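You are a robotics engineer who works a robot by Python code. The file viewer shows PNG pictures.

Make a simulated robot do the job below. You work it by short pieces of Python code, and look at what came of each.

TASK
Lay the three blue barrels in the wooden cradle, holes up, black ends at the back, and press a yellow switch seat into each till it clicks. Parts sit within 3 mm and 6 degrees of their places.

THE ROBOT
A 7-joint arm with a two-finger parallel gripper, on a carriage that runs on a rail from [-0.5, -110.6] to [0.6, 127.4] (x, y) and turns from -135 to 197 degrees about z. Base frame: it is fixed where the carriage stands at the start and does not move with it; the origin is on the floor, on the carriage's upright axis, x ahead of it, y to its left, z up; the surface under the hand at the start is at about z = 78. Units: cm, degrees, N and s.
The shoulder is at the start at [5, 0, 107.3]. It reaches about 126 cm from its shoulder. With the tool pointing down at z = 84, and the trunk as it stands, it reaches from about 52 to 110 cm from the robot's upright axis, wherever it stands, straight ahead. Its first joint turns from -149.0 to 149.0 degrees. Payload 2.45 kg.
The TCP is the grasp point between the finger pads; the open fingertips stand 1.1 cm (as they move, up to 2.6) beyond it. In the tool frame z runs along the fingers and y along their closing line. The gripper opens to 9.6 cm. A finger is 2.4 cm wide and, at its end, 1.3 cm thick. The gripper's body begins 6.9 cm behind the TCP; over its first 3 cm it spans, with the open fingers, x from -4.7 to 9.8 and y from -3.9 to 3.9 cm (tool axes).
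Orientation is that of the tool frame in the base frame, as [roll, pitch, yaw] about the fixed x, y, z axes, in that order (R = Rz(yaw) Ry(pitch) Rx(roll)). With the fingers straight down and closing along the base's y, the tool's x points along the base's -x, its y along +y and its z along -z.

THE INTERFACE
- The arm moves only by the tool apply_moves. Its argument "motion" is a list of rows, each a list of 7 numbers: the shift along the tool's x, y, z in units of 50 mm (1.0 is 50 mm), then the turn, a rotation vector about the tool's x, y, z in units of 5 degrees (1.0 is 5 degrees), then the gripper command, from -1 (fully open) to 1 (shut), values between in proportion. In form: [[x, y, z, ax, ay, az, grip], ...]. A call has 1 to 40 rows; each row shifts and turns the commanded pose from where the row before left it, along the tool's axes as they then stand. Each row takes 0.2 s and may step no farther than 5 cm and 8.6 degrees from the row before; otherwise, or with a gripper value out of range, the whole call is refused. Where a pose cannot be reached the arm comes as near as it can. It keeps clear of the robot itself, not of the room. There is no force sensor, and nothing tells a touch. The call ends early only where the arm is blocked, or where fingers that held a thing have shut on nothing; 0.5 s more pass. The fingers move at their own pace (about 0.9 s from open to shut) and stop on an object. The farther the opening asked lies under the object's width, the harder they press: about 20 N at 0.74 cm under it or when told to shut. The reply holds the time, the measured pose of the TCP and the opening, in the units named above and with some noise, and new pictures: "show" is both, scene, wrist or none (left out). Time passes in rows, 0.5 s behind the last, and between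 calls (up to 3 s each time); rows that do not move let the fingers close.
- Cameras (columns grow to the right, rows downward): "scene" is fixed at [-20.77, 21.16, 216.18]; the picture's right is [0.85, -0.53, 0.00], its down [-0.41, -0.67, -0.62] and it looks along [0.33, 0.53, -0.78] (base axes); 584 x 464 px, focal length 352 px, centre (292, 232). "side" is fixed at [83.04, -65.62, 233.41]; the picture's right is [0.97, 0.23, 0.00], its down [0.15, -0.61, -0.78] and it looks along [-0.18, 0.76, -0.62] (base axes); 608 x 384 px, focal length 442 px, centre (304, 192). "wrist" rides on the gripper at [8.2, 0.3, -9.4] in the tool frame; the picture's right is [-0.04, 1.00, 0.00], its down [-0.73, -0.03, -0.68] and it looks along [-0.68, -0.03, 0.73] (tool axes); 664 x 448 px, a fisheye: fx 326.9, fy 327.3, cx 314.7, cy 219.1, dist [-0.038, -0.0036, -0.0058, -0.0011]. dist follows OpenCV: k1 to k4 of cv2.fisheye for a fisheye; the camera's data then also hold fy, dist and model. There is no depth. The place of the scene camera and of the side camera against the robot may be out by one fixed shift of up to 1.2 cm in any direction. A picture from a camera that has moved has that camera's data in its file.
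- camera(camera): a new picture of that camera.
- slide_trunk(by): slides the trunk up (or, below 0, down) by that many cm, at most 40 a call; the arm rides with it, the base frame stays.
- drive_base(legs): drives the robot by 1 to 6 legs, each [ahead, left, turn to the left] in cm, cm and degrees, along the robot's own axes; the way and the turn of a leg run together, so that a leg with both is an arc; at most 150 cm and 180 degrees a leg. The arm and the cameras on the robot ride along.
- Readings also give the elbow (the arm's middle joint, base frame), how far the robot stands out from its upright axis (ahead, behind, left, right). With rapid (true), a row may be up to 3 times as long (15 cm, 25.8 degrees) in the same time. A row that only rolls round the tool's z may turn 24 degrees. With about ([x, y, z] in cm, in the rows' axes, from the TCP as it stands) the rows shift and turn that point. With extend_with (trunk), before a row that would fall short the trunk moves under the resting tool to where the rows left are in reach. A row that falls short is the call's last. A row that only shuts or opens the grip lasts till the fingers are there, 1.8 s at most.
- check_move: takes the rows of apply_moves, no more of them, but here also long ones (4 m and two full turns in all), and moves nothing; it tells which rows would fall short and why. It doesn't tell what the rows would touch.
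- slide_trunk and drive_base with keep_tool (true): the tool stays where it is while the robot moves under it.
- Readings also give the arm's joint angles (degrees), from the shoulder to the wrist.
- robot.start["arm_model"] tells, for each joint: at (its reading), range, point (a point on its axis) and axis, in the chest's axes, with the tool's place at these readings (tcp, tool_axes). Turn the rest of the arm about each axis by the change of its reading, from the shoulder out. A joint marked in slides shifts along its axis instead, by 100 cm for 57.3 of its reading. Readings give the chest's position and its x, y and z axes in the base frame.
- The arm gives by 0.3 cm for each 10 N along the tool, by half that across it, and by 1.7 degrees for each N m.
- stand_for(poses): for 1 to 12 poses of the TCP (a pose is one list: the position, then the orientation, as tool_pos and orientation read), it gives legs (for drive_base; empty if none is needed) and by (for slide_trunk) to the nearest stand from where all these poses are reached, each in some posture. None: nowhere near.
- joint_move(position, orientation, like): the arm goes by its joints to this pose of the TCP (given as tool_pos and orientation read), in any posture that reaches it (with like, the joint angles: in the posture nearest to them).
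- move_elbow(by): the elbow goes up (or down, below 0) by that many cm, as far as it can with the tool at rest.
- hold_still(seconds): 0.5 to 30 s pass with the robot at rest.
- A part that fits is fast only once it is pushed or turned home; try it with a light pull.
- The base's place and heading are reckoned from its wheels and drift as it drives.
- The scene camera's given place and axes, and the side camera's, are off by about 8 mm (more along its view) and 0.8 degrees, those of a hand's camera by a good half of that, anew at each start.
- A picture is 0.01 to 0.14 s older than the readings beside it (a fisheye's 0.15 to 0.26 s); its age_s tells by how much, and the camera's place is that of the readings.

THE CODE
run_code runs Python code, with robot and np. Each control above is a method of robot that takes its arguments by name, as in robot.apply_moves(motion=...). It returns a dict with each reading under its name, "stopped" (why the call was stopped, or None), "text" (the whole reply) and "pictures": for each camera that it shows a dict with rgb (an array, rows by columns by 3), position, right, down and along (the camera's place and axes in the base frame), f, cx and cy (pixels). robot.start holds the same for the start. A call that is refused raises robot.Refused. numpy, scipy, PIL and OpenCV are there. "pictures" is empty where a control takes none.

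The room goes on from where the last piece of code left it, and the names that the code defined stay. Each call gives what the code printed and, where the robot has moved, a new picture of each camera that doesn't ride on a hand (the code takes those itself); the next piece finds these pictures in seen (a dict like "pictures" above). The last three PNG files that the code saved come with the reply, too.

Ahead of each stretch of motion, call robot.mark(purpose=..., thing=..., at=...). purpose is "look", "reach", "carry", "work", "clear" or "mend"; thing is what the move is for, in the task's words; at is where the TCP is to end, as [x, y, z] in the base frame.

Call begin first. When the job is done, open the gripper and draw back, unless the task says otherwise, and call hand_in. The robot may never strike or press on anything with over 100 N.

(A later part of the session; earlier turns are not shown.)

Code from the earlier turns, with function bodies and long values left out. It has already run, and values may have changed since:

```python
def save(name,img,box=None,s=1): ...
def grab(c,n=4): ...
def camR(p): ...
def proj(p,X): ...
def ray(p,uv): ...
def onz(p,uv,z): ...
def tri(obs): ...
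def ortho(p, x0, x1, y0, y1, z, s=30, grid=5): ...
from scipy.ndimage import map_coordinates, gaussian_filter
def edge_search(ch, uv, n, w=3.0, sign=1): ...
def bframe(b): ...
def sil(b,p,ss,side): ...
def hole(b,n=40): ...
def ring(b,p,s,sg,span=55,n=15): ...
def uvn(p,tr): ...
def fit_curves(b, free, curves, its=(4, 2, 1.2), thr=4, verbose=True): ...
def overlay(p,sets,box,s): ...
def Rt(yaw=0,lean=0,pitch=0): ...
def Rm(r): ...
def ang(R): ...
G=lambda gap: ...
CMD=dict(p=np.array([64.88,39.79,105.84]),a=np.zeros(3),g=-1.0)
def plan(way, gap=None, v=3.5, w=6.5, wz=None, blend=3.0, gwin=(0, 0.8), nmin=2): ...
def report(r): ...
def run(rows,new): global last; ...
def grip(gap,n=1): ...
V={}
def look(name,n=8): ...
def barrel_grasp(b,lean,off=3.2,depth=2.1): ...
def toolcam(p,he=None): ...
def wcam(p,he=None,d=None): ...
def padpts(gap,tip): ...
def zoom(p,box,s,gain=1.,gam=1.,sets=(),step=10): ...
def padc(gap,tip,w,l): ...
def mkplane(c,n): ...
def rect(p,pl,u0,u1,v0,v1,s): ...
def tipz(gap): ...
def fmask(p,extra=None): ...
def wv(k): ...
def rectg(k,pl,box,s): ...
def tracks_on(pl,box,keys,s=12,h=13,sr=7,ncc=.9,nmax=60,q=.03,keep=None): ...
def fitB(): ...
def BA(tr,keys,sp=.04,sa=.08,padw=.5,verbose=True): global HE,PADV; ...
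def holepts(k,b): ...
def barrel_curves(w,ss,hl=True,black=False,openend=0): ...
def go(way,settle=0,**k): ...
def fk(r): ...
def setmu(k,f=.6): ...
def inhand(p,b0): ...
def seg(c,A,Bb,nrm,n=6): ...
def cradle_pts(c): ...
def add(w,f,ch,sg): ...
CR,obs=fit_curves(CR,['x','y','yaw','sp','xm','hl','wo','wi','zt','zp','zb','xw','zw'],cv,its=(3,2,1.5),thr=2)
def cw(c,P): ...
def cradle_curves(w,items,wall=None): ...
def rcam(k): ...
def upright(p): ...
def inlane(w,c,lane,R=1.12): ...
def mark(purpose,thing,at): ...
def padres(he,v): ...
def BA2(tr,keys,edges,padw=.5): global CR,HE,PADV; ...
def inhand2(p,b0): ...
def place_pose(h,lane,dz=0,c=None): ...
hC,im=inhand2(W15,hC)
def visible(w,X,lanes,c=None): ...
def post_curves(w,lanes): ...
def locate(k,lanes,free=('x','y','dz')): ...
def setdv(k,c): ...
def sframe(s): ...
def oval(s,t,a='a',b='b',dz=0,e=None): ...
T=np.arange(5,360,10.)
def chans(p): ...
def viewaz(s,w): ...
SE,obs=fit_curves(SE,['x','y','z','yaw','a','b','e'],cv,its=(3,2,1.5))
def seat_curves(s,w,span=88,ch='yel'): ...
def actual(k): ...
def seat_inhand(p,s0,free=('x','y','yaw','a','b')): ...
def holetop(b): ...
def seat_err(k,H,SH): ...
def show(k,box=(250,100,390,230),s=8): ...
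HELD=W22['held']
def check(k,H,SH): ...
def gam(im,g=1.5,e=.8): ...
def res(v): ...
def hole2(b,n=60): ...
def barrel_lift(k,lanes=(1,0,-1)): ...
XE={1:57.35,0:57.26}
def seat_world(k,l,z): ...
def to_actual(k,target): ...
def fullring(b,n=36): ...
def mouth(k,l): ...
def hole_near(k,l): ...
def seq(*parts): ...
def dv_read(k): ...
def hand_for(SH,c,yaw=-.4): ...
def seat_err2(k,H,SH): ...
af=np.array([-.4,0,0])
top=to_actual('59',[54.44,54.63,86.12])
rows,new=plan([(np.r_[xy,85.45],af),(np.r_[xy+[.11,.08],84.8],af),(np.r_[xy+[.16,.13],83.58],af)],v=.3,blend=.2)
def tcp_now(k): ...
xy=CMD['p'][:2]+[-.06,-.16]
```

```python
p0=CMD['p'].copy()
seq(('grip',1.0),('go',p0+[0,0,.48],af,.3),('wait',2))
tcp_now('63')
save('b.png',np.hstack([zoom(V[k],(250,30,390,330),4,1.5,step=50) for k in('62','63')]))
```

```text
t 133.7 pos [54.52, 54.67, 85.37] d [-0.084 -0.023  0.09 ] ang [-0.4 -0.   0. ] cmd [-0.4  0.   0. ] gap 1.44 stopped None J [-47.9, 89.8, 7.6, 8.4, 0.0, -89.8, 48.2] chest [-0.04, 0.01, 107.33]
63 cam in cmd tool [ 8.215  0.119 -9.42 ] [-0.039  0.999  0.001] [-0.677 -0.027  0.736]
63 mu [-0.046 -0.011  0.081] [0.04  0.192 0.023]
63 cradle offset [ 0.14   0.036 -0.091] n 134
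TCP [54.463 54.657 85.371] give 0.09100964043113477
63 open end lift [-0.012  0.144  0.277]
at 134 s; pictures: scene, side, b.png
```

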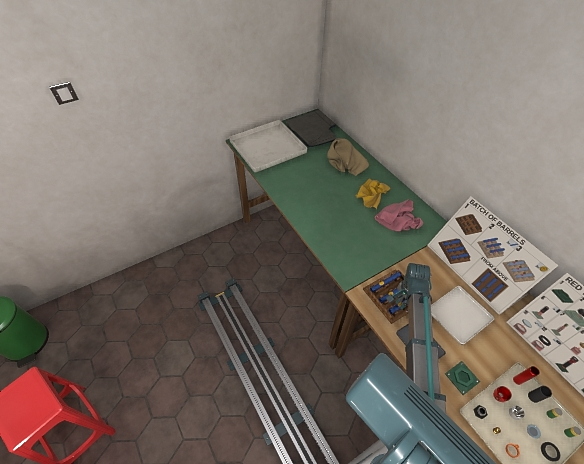

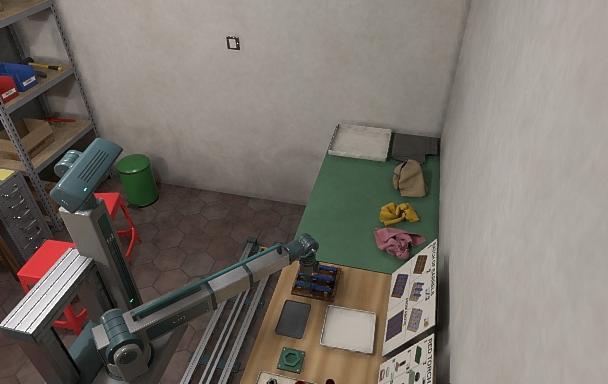

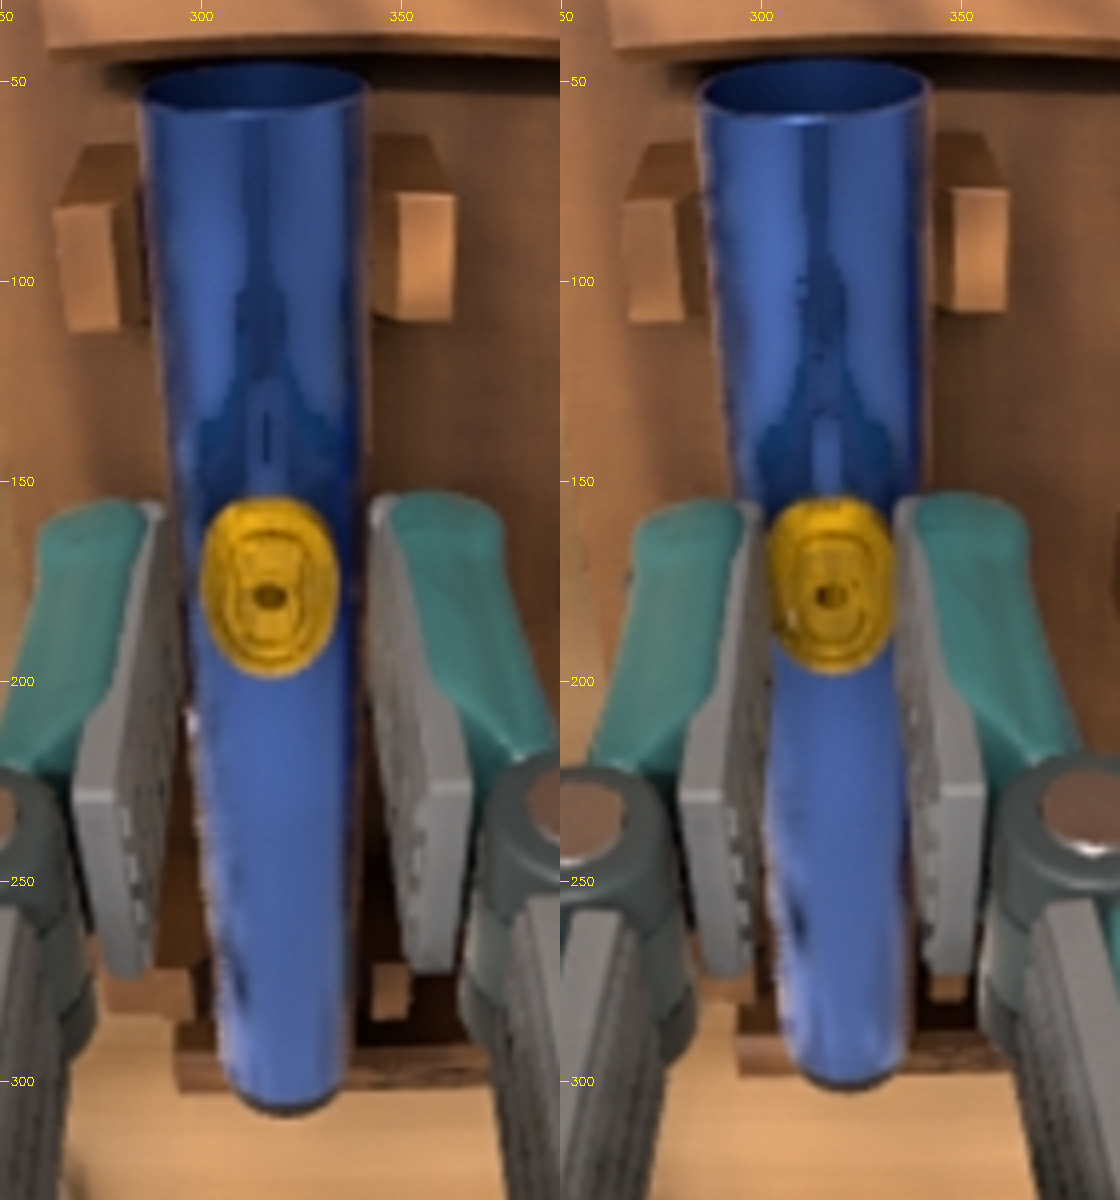

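```python
pt=to_actual('63',[54.57,54.62,84.89])
mark('work','set the right barrel back on its pads after the light pull',pt)
seq(('go',pt,af,.3),('wait',3),('grip',G(2.4)),('wait',1))
s=seat_world('64',-1,82.57);b=mouth('64',-1);print('lane y at hole',cw(CR,[-2.8,-6,0]))
w=wv('64');b2=dict(b,R=1.12);ss=np.linspace(-8,8,40)
save('a.png',zoom(V['64'],(230,30,620,330),3.4,1.5,step=50,sets=[(proj(w,f[0]),(0,255,0)) for f in(fullring(b),sil(b2,w,ss,1),sil(b2,w,ss,-1))]))
```

```text
t 136.0 pos [54.52, 54.51, 84.81] d [-0.19  -0.146  0.011] ang [-0.4 -0.   0. ] cmd [-0.4  0.   0. ] gap 2.37 stopped None J [-47.7, 89.4, 7.6, 8.4, 0.1, -89.3, 48.0] chest [-0.03, 0.02, 107.32]
64 cam in cmd tool [ 8.302  0.136 -9.461] [-0.038  0.999 -0.001] [-0.679 -0.025  0.734]
64 mu [-0.084 -0.075  0.054] [0.153 0.043 0.121]
64 cradle offset [ 0.153  0.084 -0.089] n 133
{'x': 54.377, 'y': 55.089, 'z': 82.57, 'yaw': -8.886, 'a': 1.108, 'b': 0.663, 'e': 2.284, 'th': -0.3} mad 0.39 39
TCP [54.558 54.572 84.888]
64 -1 mouth dx,dy,R [-0.059 -0.027  1.08 ]
lane y at hole [54.47  54.607  0.   ]
at 136 s; pictures: scene, side, a.png
```

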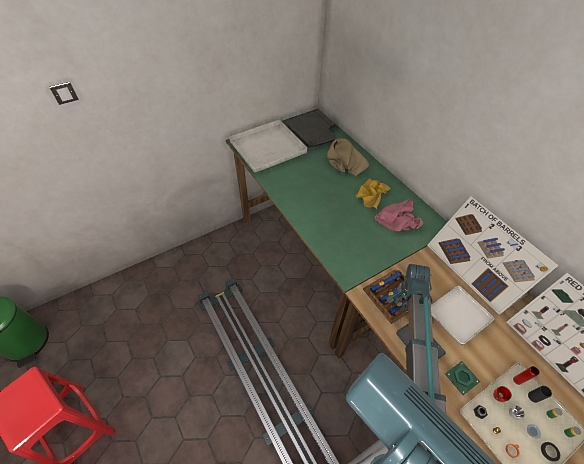

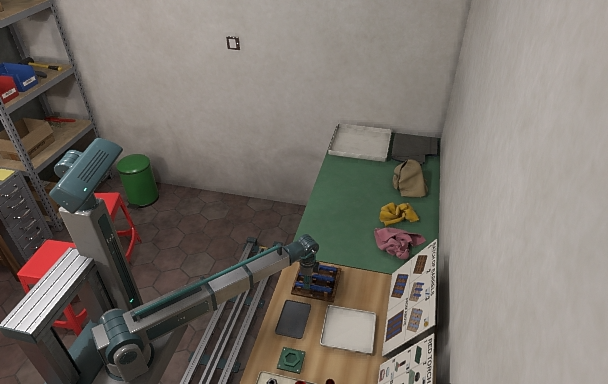

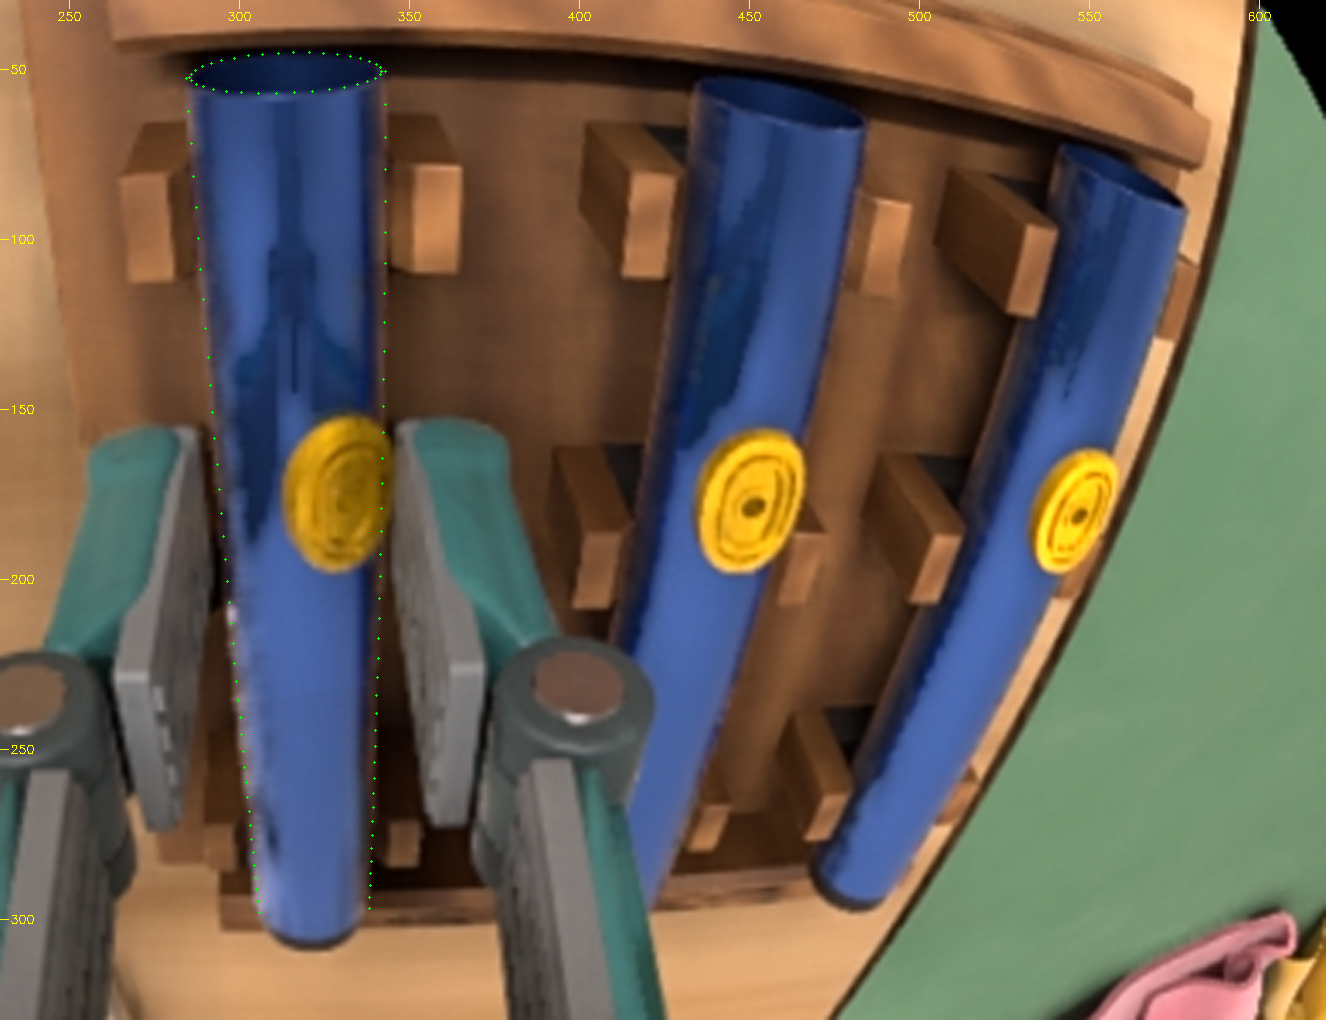

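```python
last=robot.hold_still(seconds=0.6);report(last)
def seat_on(b,h=1.27):
    c,R=bframe(b);X=c-2.8*R[:,0]+h*R[:,2];return dict(SE,x=X[0],y=X[1],z=X[2],yaw=b['yaw'],pitch=b.get('pitch',0),roll=b['roll'],a=1.127,b=.718)
def seat_roll(k,l,r0=0,b0=None):
    w=wv(k);b=dict(b0 or mouth(k,l),roll=r0);az=viewaz(seat_on(b),w)
    cv=[(w,lambda b:oval(seat_on(b),az+np.linspace(-88,88,25)),'yel',-1),(w,lambda b:oval(seat_on(b),az+180+np.linspace(-80,80,15),dz=-.2),'yel',-1)]
    b,_=fit_curves(b,['x','roll'],cv,its=(7,4,2,1.5),verbose=False);print(k,l,'roll',round(b['roll'],1),'dx',round(b['x']-inlane(None,CR,l)['x'],3));return b
def yellow_roll(k,l):
    w=wv(k);b0=inlane(None,CR,l);ch=chans(w);y=np.minimum(ch['yel'],ch['r']-2.5*ch['b']+40);best=[]
    for r in range(-60,61,3):
        s=seat_on(dict(b0,roll=r));u=np.vstack([proj(w,oval(s,T,1.127*f,.718*f)[0]) for f in(.5,.85)]);best.append((map_coordinates(y,[u[:,1],u[:,0]],order=1).mean(),r))
    return max(best)[1]
p=look('65');p['held']=HELD;w,c=locate('65',(-1,0,1));setdv('65',c)
bs=[seat_roll('65',l,yellow_roll('65',l)) for l in(-1,0,1)]
save('a.png',zoom(p,(230,30,620,330),3.4,1.5,step=50,sets=[(proj(wv('65'),oval(seat_on(b),T)[0]),(0,255,0)) for b in bs]))
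```

```text
t 136.6 pos [54.51, 54.51, 84.84] d [-0.2   -0.146  0.041] ang [-0.4 -0.   0. ] cmd [-0.4  0.   0. ] gap 2.37 stopped None J [-47.7, 89.4, 7.6, 8.4, 0.1, -89.3, 48.0] chest [-0.04, 0.01, 107.33]
65 cam in cmd tool [ 8.302  0.126 -9.491] [-0.038  0.999 -0.001] [-0.679 -0.025  0.734]
65 mu [-0.087 -0.078  0.077] [0.163 0.035 0.118]
65 cradle offset [ 0.146  0.08  -0.121] n 134
65 -1 mouth dx,dy,R [-0.058 -0.017  1.089]
65 -1 roll 26.5 dx -0.01
65 0 mouth dx,dy,R [-0.015 -0.05   1.074]
65 0 roll 4.0 dx 0.044
65 1 mouth dx,dy,R [-0.099 -0.544  1.341]
65 1 roll 18.6 dx 0.038
at 137 s; pictures: scene, side, a.png
```

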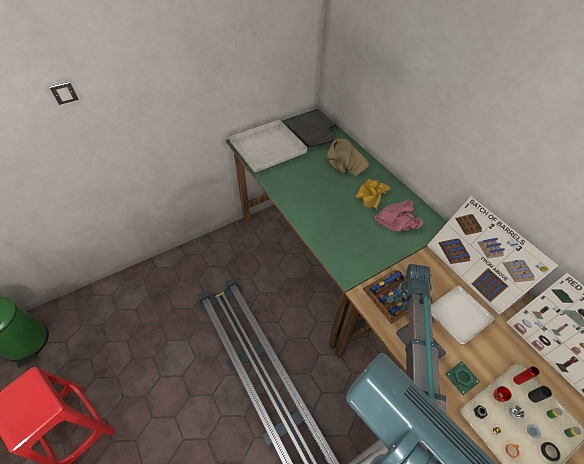

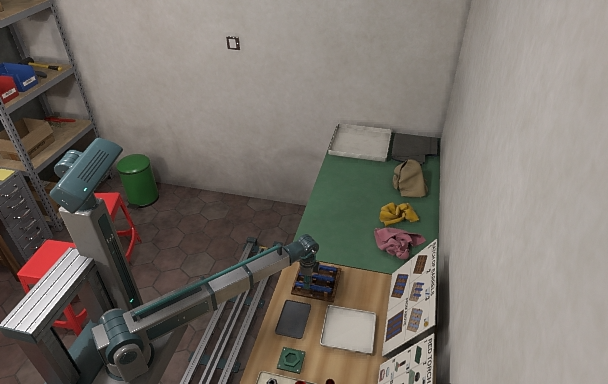

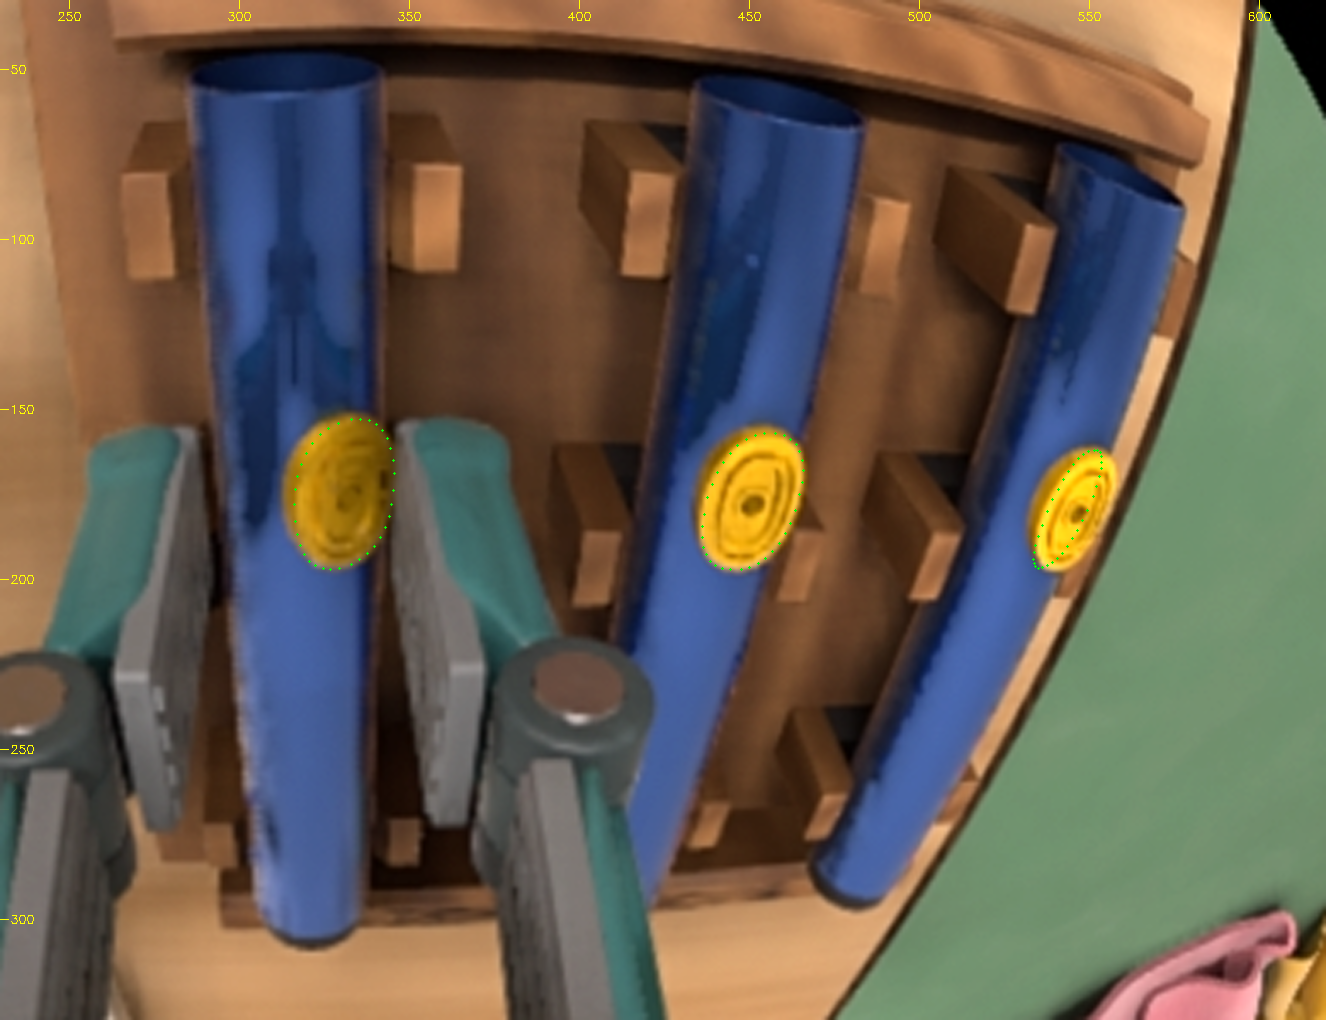

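```python
for l in(0,1): seat_roll('65',l,0,dict(inlane(None,CR,l),z=81.3))
axis=cw(CR,[-3.4,-6.01,81.3]);a1=np.array([-.4,13,0]);zt=Rt(*a1)[:,2]
off=np.array([.12,.06,-.08])
mark('mend','roll the right barrel upright',axis-2.0*zt+off)
CMD['g']=G(3.2)
rows,new=plan([(axis-3.7*zt+off,a1),(axis-2.0*zt+off,a1)],v=.9,w=5,blend=.4)
run([[0,0,0,0,0,0,G(3.2)]]+rows+[[0,0,0,0,0,0,G(3.2)]]*3,new)
p=look('66');p['held']=None;w,c=locate('66',(-1,0,1));setdv('66',c)
b=seat_roll('66',-1,yellow_roll('66',-1));pa,R=actual('66');print('axis in tool',R.T@(cw(CR,[-3.4,-6,81.3])+[0,b['y']-inlane(None,CR,-1)['y'],0]-pa))
save('a.png',zoom(p,(200,30,590,330),3.4,1.5,step=50,sets=[(proj(wv('66'),oval(seat_on(b),T)[0]),(0,255,0)),(proj(wv('66'),fullring(b)[0]),(0,255,0))]))
```

```text
65 0 roll 1.3 dx 0.039
65 1 roll -1.2 dx 0.042
t 139.0 pos [53.93, 55.06, 83.28] d [-0.063 -0.052  0.111] ang [-0.3 13.2 -0.2] cmd [-0.4 13.   0. ] gap 3.2 stopped None J [-50.8, 87.7, 8.6, 9.4, -8.4, -97.8, 50.7] chest [-0.04, 0.01, 107.33]
66 cam in cmd tool [ 8.34   0.223 -9.392] [-0.04   0.999  0.002] [-0.681 -0.028  0.732]
66 mu [-0.078 -0.072  0.04 ] [-0.003 -0.151  0.031]
66 cradle offset [ 0.174  0.11  -0.014] n 138
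66 -1 mouth dx,dy,R [-0.061 -0.008  1.083]
66 -1 roll 25.9 dx -0.017
axis in tool [-0.048  0.036  1.924]
at 139 s; pictures: scene, side, a.png
```

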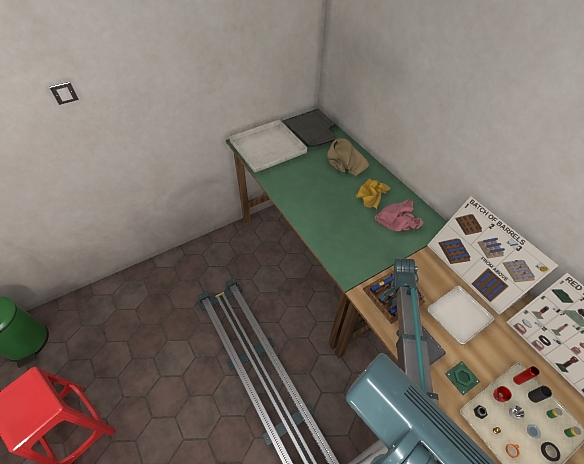

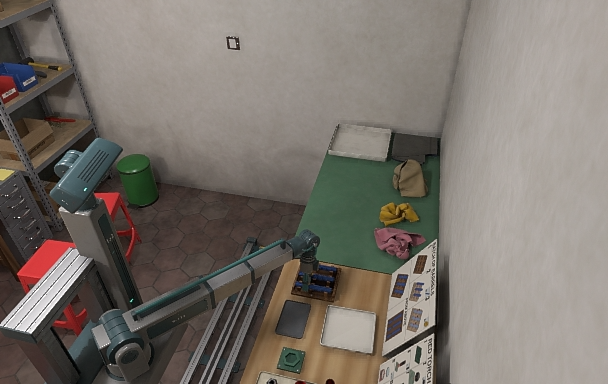

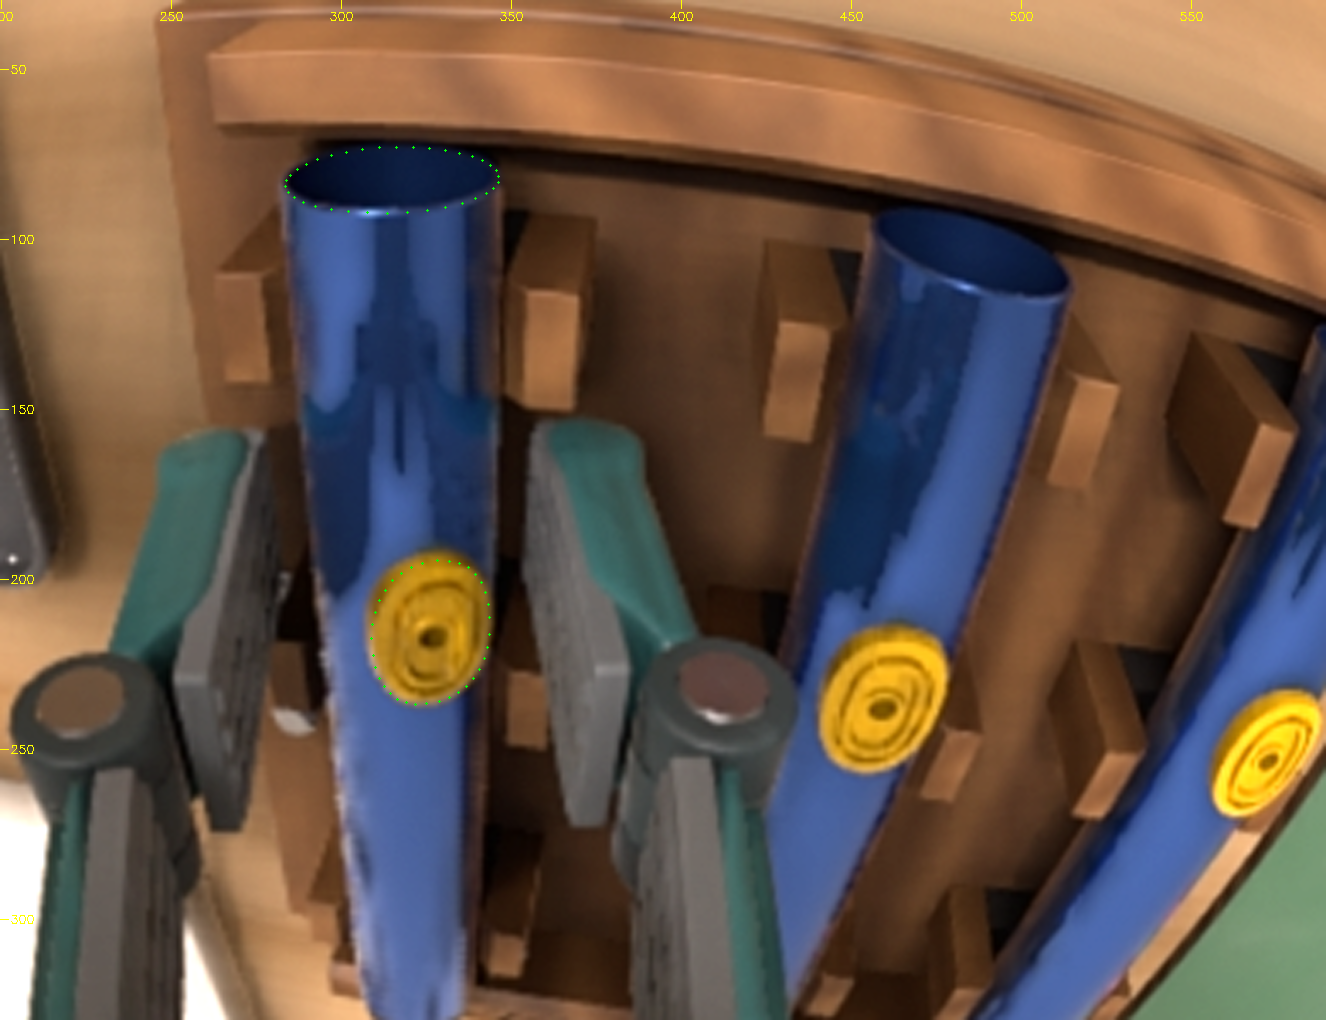

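```python
seq(('grip',1.0))
p=look('67');q=upright(p);b0=dict(hC,x=3.43,y=0,z=-1.93,roll=12.5,yaw=0);az=viewaz(seat_on(b0),q)
hb,_=fit_curves(b0,['x','roll'],[(q,lambda b:oval(seat_on(b),az+np.linspace(-88,88,25)),'yel',-1),(q,lambda b:oval(seat_on(b),az+180+np.linspace(-80,80,15),dz=-.2),'yel',-1)],its=(5,3,1.5))
assert 2.1<last['finger_gap']<2.35 and 7<hb['roll']<17
ax=CMD['p']+1.93*Rt(*CMD['a'])[:,2];way=[]
for f,dz in((.1,.18),(.35,.2),(.65,.2),(.95,.18),(1,0)):
    a=np.array([-.4,13+f*(-hb['roll']-13),0]);way.append((ax+[.02*f,.02*f,dz]-1.93*Rt(*a)[:,2],a))
mark('mend','roll the right barrel upright',way[-1][0])
go(way,v=.3,w=4,blend=.2,settle=3)
p=look('68');p['held']=None;w,c=locate('68',(-1,0,1));setdv('68',c)
b=seat_roll('68',-1,0);pa,R=actual('68');print('axis',pa+1.93*R[:,2],'lane',cw(CR,[-3.4,-6,81.3]))
save('a.png',zoom(p,(200,30,590,330),3.4,1.5,step=50,sets=[(proj(wv('68'),oval(seat_on(b),T)[0]),(0,255,0)),(proj(wv('68'),fullring(b)[0]),(0,255,0))]))
```

```text
t 139.8 pos [53.93, 55.06, 83.28] d [-0.063 -0.052  0.111] ang [-0.3 13.2 -0.2] cmd [-0.4 13.   0. ] gap 2.22 stopped None J [-50.8, 87.7, 8.6, 9.4, -8.4, -97.8, 50.8] chest [-0.04, 0.01, 107.33]
67 cam in cmd tool [ 8.35   0.225 -9.382] [-0.04   0.999  0.002] [-0.682 -0.028  0.731]
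{'z': -1.93, 'R': 1.12, 'L': 16.0, 'hx': -2.8, 'hl': 0.934, 'hw': 0.546, 'pitch': 0.0, 'x': 3.439, 'y': 0.0, 'yaw': 0.0, 'roll': 14.497} mad 0.29 40
t 142.3 pos [53.91, 54.23, 83.21] d [-0.097  0.016  0.053] ang [ -0.1 -14.3   0. ] cmd [ -0.4   -14.497   0.   ] gap 2.22 stopped None J [-45.0, 87.4, 6.3, 7.0, 10.2, -77.4, 43.9] chest [-0.04, 0.01, 107.33]
68 cam in cmd tool [ 8.252  0.291 -9.524] [-0.037  0.999  0.005] [-0.677 -0.029  0.735]
68 mu [-0.083 -0.002  0.067] [-0.179  0.106  0.175]
68 cradle offset [ 0.123  0.085 -0.088] n 119
68 -1 mouth dx,dy,R [ 0.04  -0.017  1.102]
68 -1 roll 1.9 dx 0.128
axis [53.883 54.607 81.375] lane [53.87  54.612 81.3  ]
at 142 s; pictures: scene, side, a.png
```

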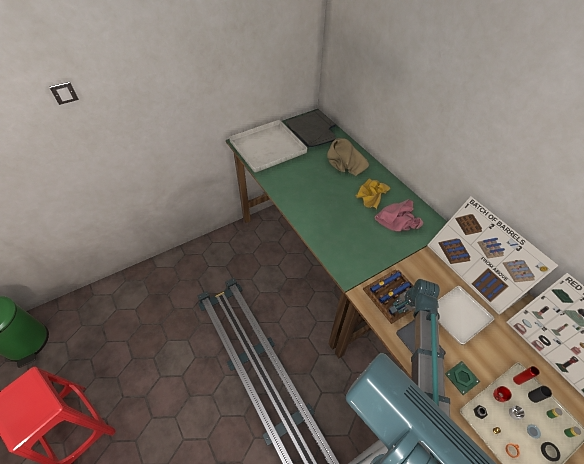

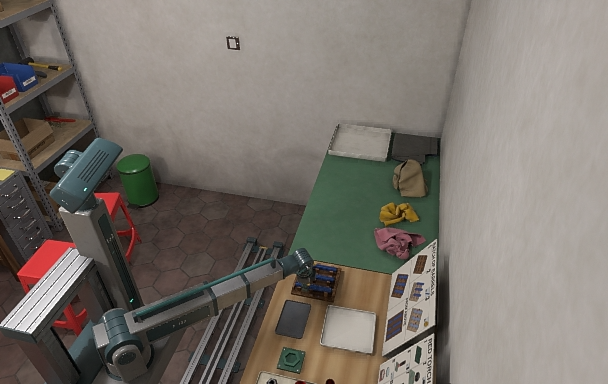

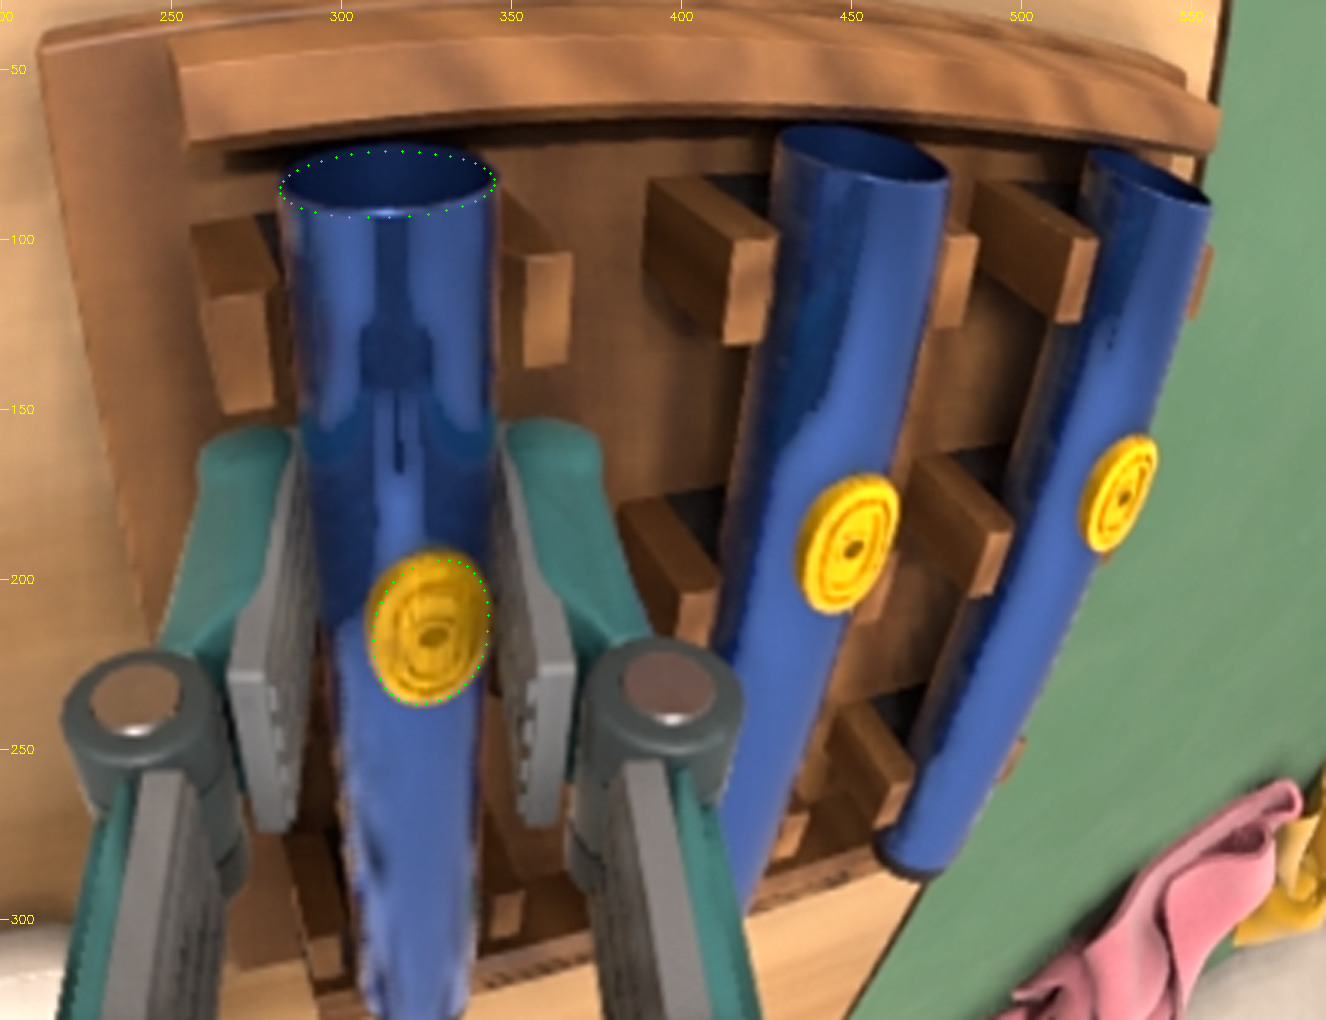

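```python
a=CMD['a'].copy()
seq(('go',CMD['p']+[0,0,-.07],a,2),('wait',2),('grip',G(2.1)),('grip',G(2.5)),('grip',G(3.1)),('wait',2))
p=look('69');p['held']=None;w,c=locate('69',(-1,0,1));setdv('69',c)
b=seat_roll('69',-1,yellow_roll('69',-1));seat_roll('69',-1,0,dict(inlane(None,CR,-1),z=81.3))
b2=dict(b,R=1.12);w=wv('69')
save('a.png',zoom(p,(200,30,590,330),3.4,1.5,step=50,sets=[(proj(w,f[0]),(0,255,0)) for f in(oval(seat_on(b),T),fullring(b),sil(b2,w,ss,1),sil(b2,w,ss,-1))]))
```

```text
t 144.4 pos [53.87, 54.14, 83.24] d [-0.137 -0.074  0.153] ang [ -0.2 -14.3  -0.1] cmd [ -0.4   -14.497   0.   ] gap 3.11 stopped None J [-44.9, 87.4, 6.3, 7.0, 10.2, -77.3, 43.8] chest [-0.04, 0.01, 107.33]
69 cam in cmd tool [ 8.212  0.224 -9.541] [-0.037  0.999  0.004] [-0.678 -0.028  0.734]
69 mu [-0.035 -0.08   0.131] [-0.116  0.047  0.153]
69 cradle offset [ 0.116  0.098 -0.079] n 136
69 -1 mouth dx,dy,R [-0.005 -0.045  1.099]
69 -1 roll 0.7 dx 0.046
69 -1 roll -1.6 dx 0.044
at 144 s; pictures: scene, side, a.png
```

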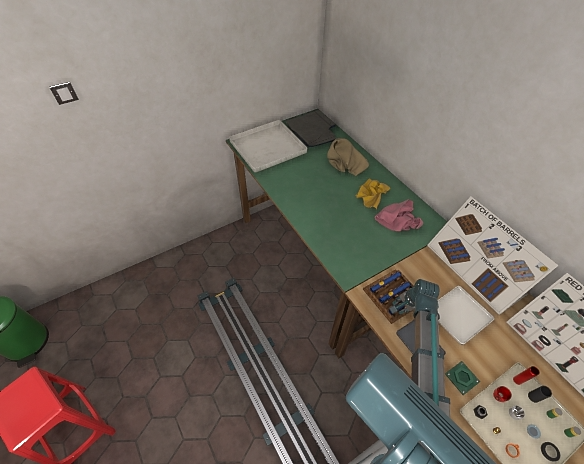

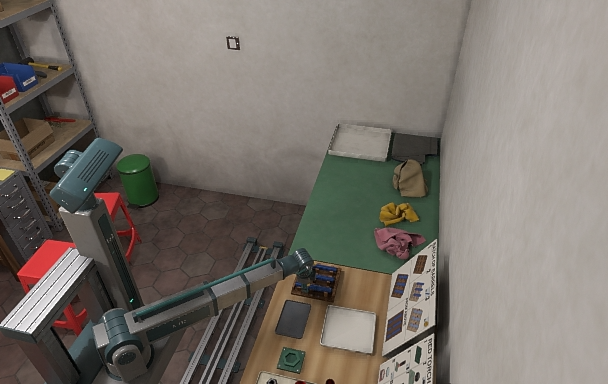

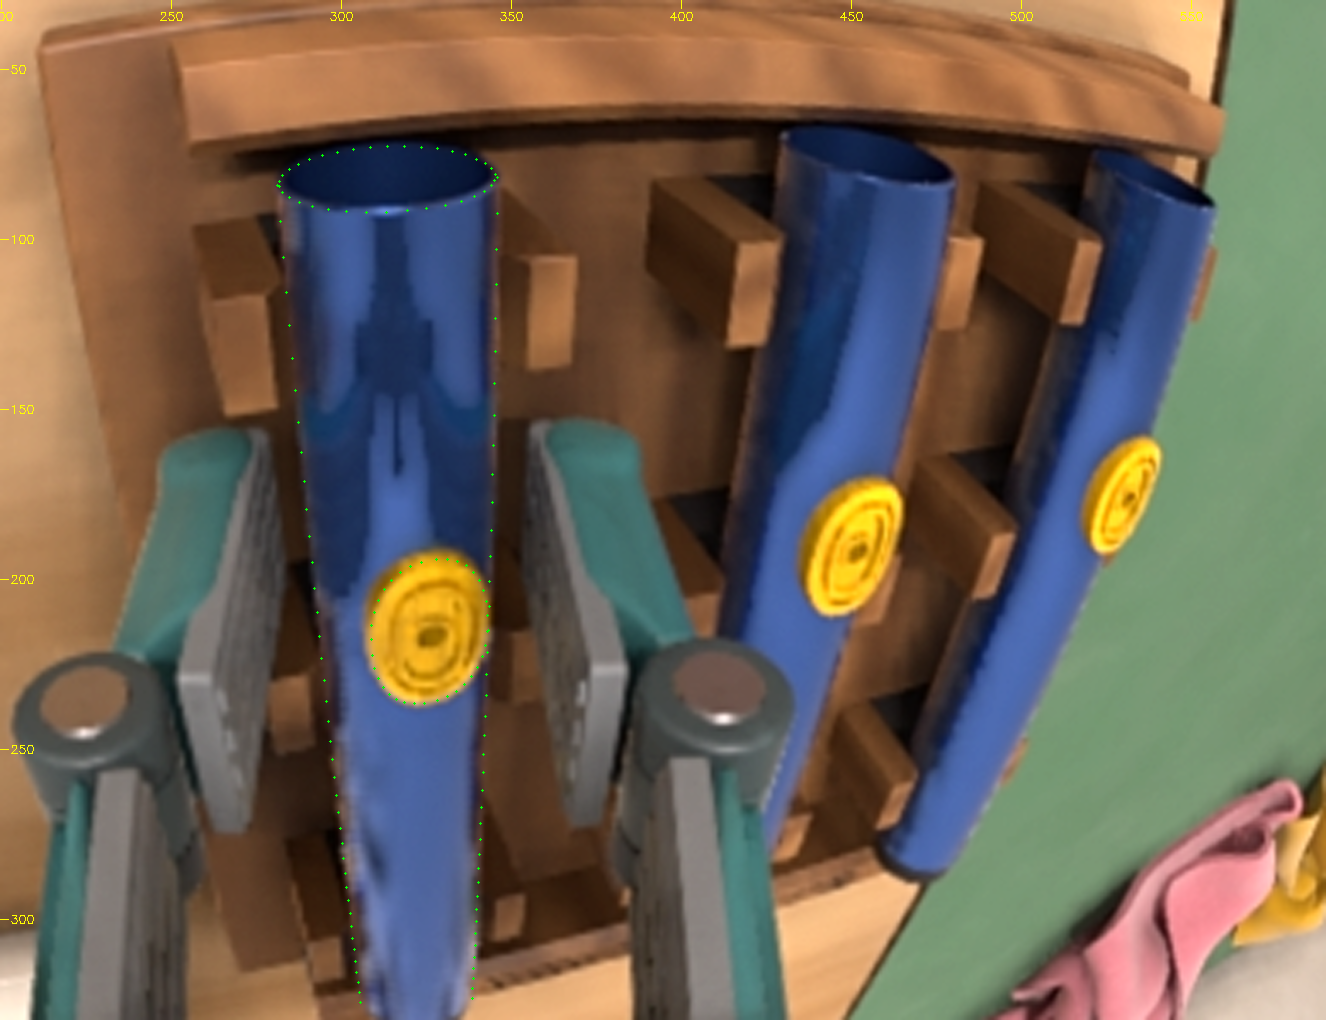

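```python
up=CMD['p']-7*Rt(*CMD['a'])[:,2];end=np.array([54.0,58.5,98.5])
mark('clear','blue barrels with their yellow switch seats in the wooden cradle',end)
go([(up,CMD['a']),(end,np.array([-.4,0,0]))],gap=9.6,gwin=(.55,1),v=2.5,blend=2.5,settle=4)
p=look('70',16);p['held']=None;w,c=locate('70',(-1,0,1));setdv('70',c);w=wv('70');sets=[]
for l in(-1,0,1):
    b0=dict(inlane(None,CR,l),z=81.3,R=1.08);s7=np.linspace(-7.5,7,40)
    b1,_=fit_curves(b0,['y','yaw','R'],[(w,lambda b:sil(b,w,s7,1),'br',-1),(w,lambda b:sil(b,w,s7,-1),'br',-1)],its=(3,2,1.5),verbose=False)
    print('lane',l,'dy',round(b1['y']-b0['y'],3),'dyaw',round(b1['yaw']-b0['yaw'],2))
    seat_roll('70',l,0,b0);b=seat_roll('70',l,0,b1)
    s=seat_on(b);s,_=fit_curves(s,['x','y','z'],seat_curves(s,w)+seat_curves(s,wv('69')),its=(3,2),verbose=False);print('  seat',np.round([s['x'],s['y'],s['z']],2),'place',np.round(cw(CR,[-2.8,6*l,82.58]),2))
    sets+=[(proj(w,oval(seat_on(b),T)[0]),(0,255,0))]
save('a.png',p['rgb'],None,2);save('b.png',zoom(p,(200,10,480,230),4.5,1.4,step=50))
```

```text
t 147.1 pos [54.03, 58.39, 98.61] d [ 0.03 -0.11  0.11] ang [-0.4  0.   0.1] cmd [-0.4  0.   0. ] gap 9.61 stopped None J [-50.1, 99.6, 8.6, 9.4, 0.0, -99.8, 50.3] chest [-0.04, 0.01, 107.33]
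70 cam in cmd tool [ 8.032  0.244 -9.59 ] [-0.038  0.999  0.002] [-0.676 -0.027  0.736]
70 mu [ 0.033 -0.051  0.123] [-0.018  0.242  0.115]
70 cradle offset [ 0.039  0.03  -0.244] n 206
lane -1 dy -0.099 dyaw 0.09
70 -1 roll -2.4 dx 0.049
70 -1 roll 2.7 dx 0.044
  seat [54.49 54.58 82.59] place [54.47 54.61 82.58]
lane 0 dy 0.039 dyaw 0.22
70 0 roll 0.8 dx 0.048
70 0 roll -0.6 dx 0.049
  seat [54.55 60.62 82.58] place [54.51 60.61 82.58]
lane 1 dy 0.035 dyaw -0.07
70 1 roll 0.1 dx 0.055
70 1 roll -1.9 dx 0.054
  seat [54.61 66.6  82.56] place [54.56 66.61 82.58]
at 147 s; pictures: scene, side, a.png, b.png
```

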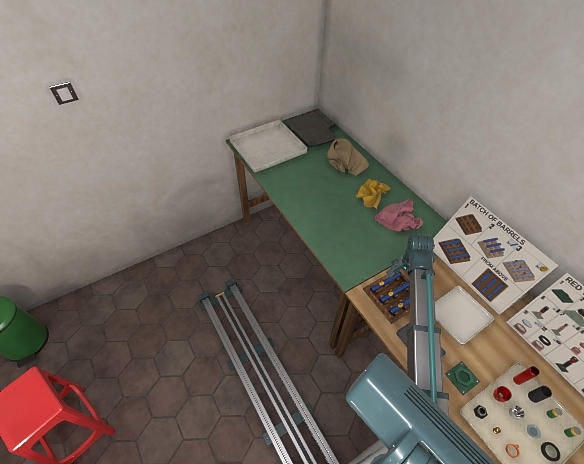

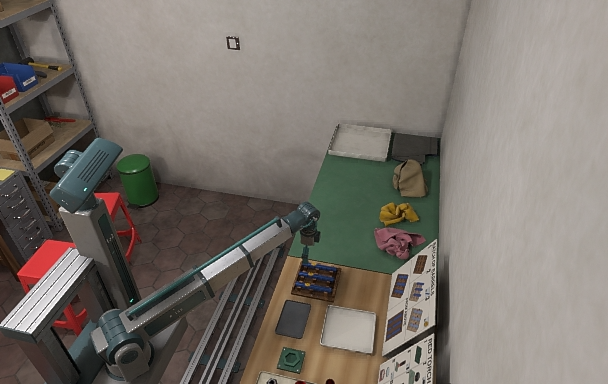

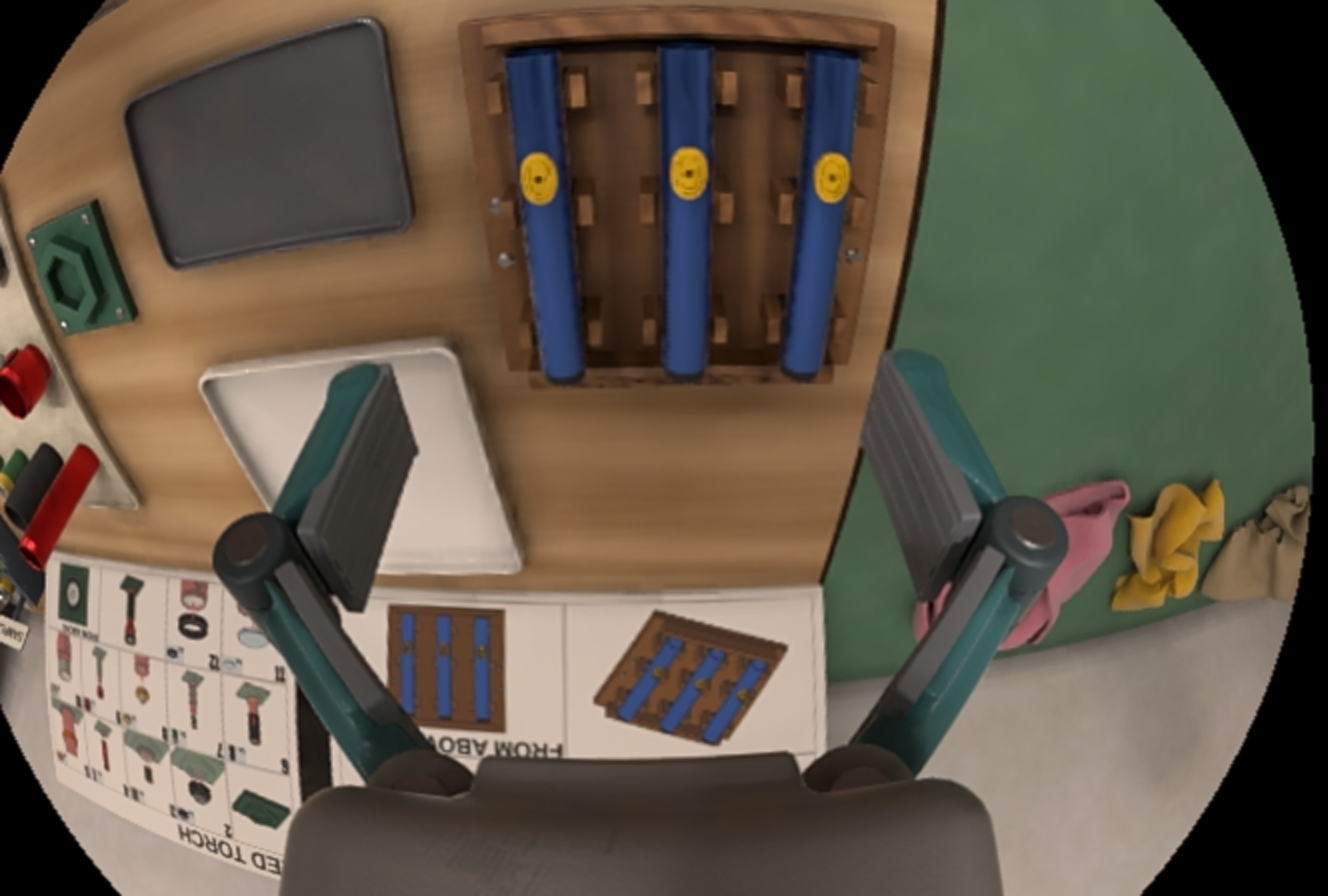

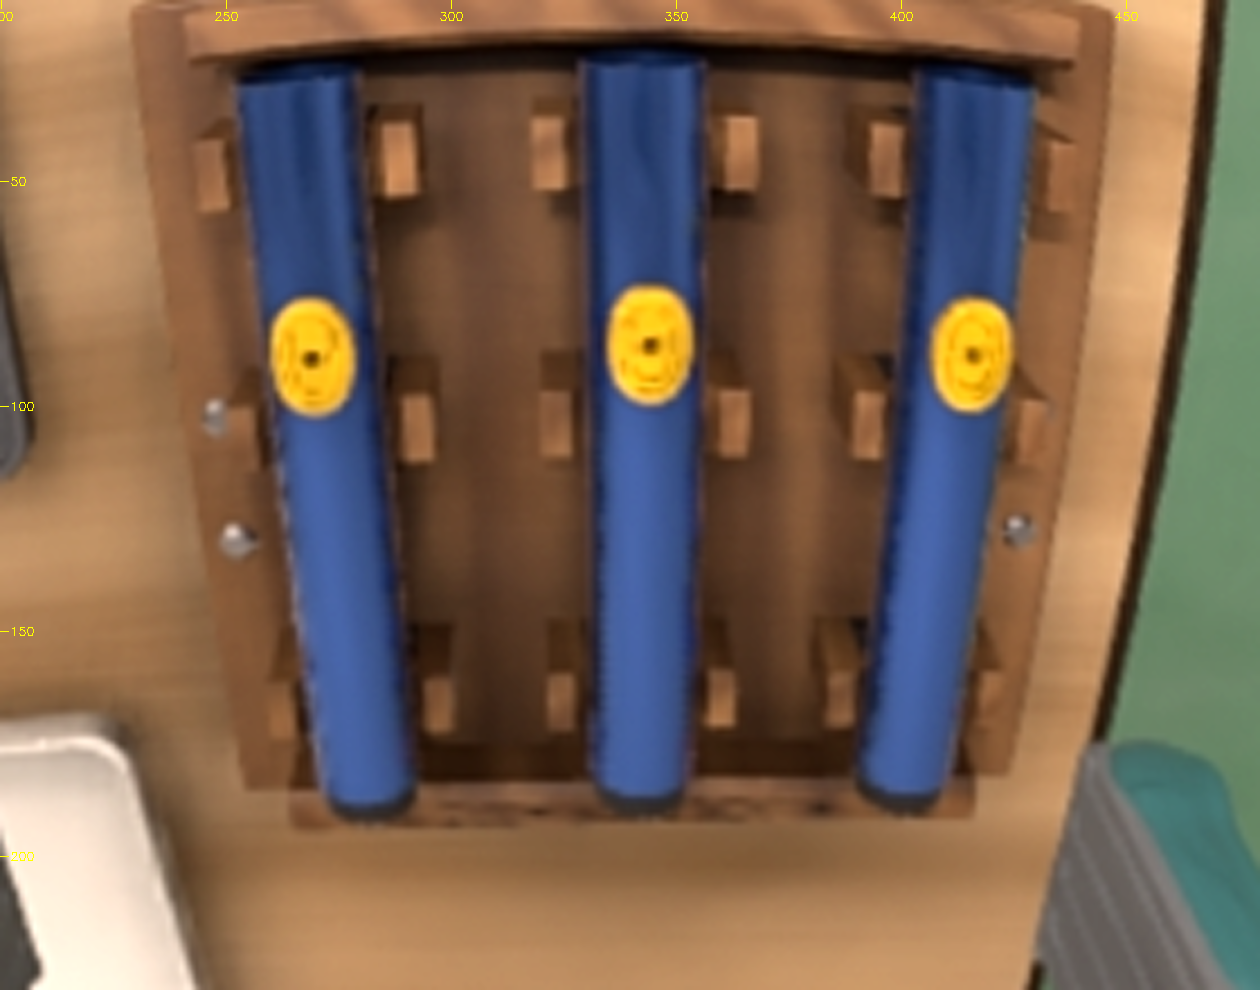

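```python
from PIL import Image
for cam in ['wrist','scene','side']:
    r = robot.camera(camera=cam)
    p = r['pictures'][cam]
    im = Image.fromarray(np.asarray(p['rgb']).astype('uint8'))
    im = im.resize((im.width*2, im.height*2), Image.LANCZOS)
    im.save(f'final_{cam}.png')
print(r['text'][:1200])
```

```text
taken
at 147 s; pictures: final_wrist.png, final_scene.png, final_side.png
```

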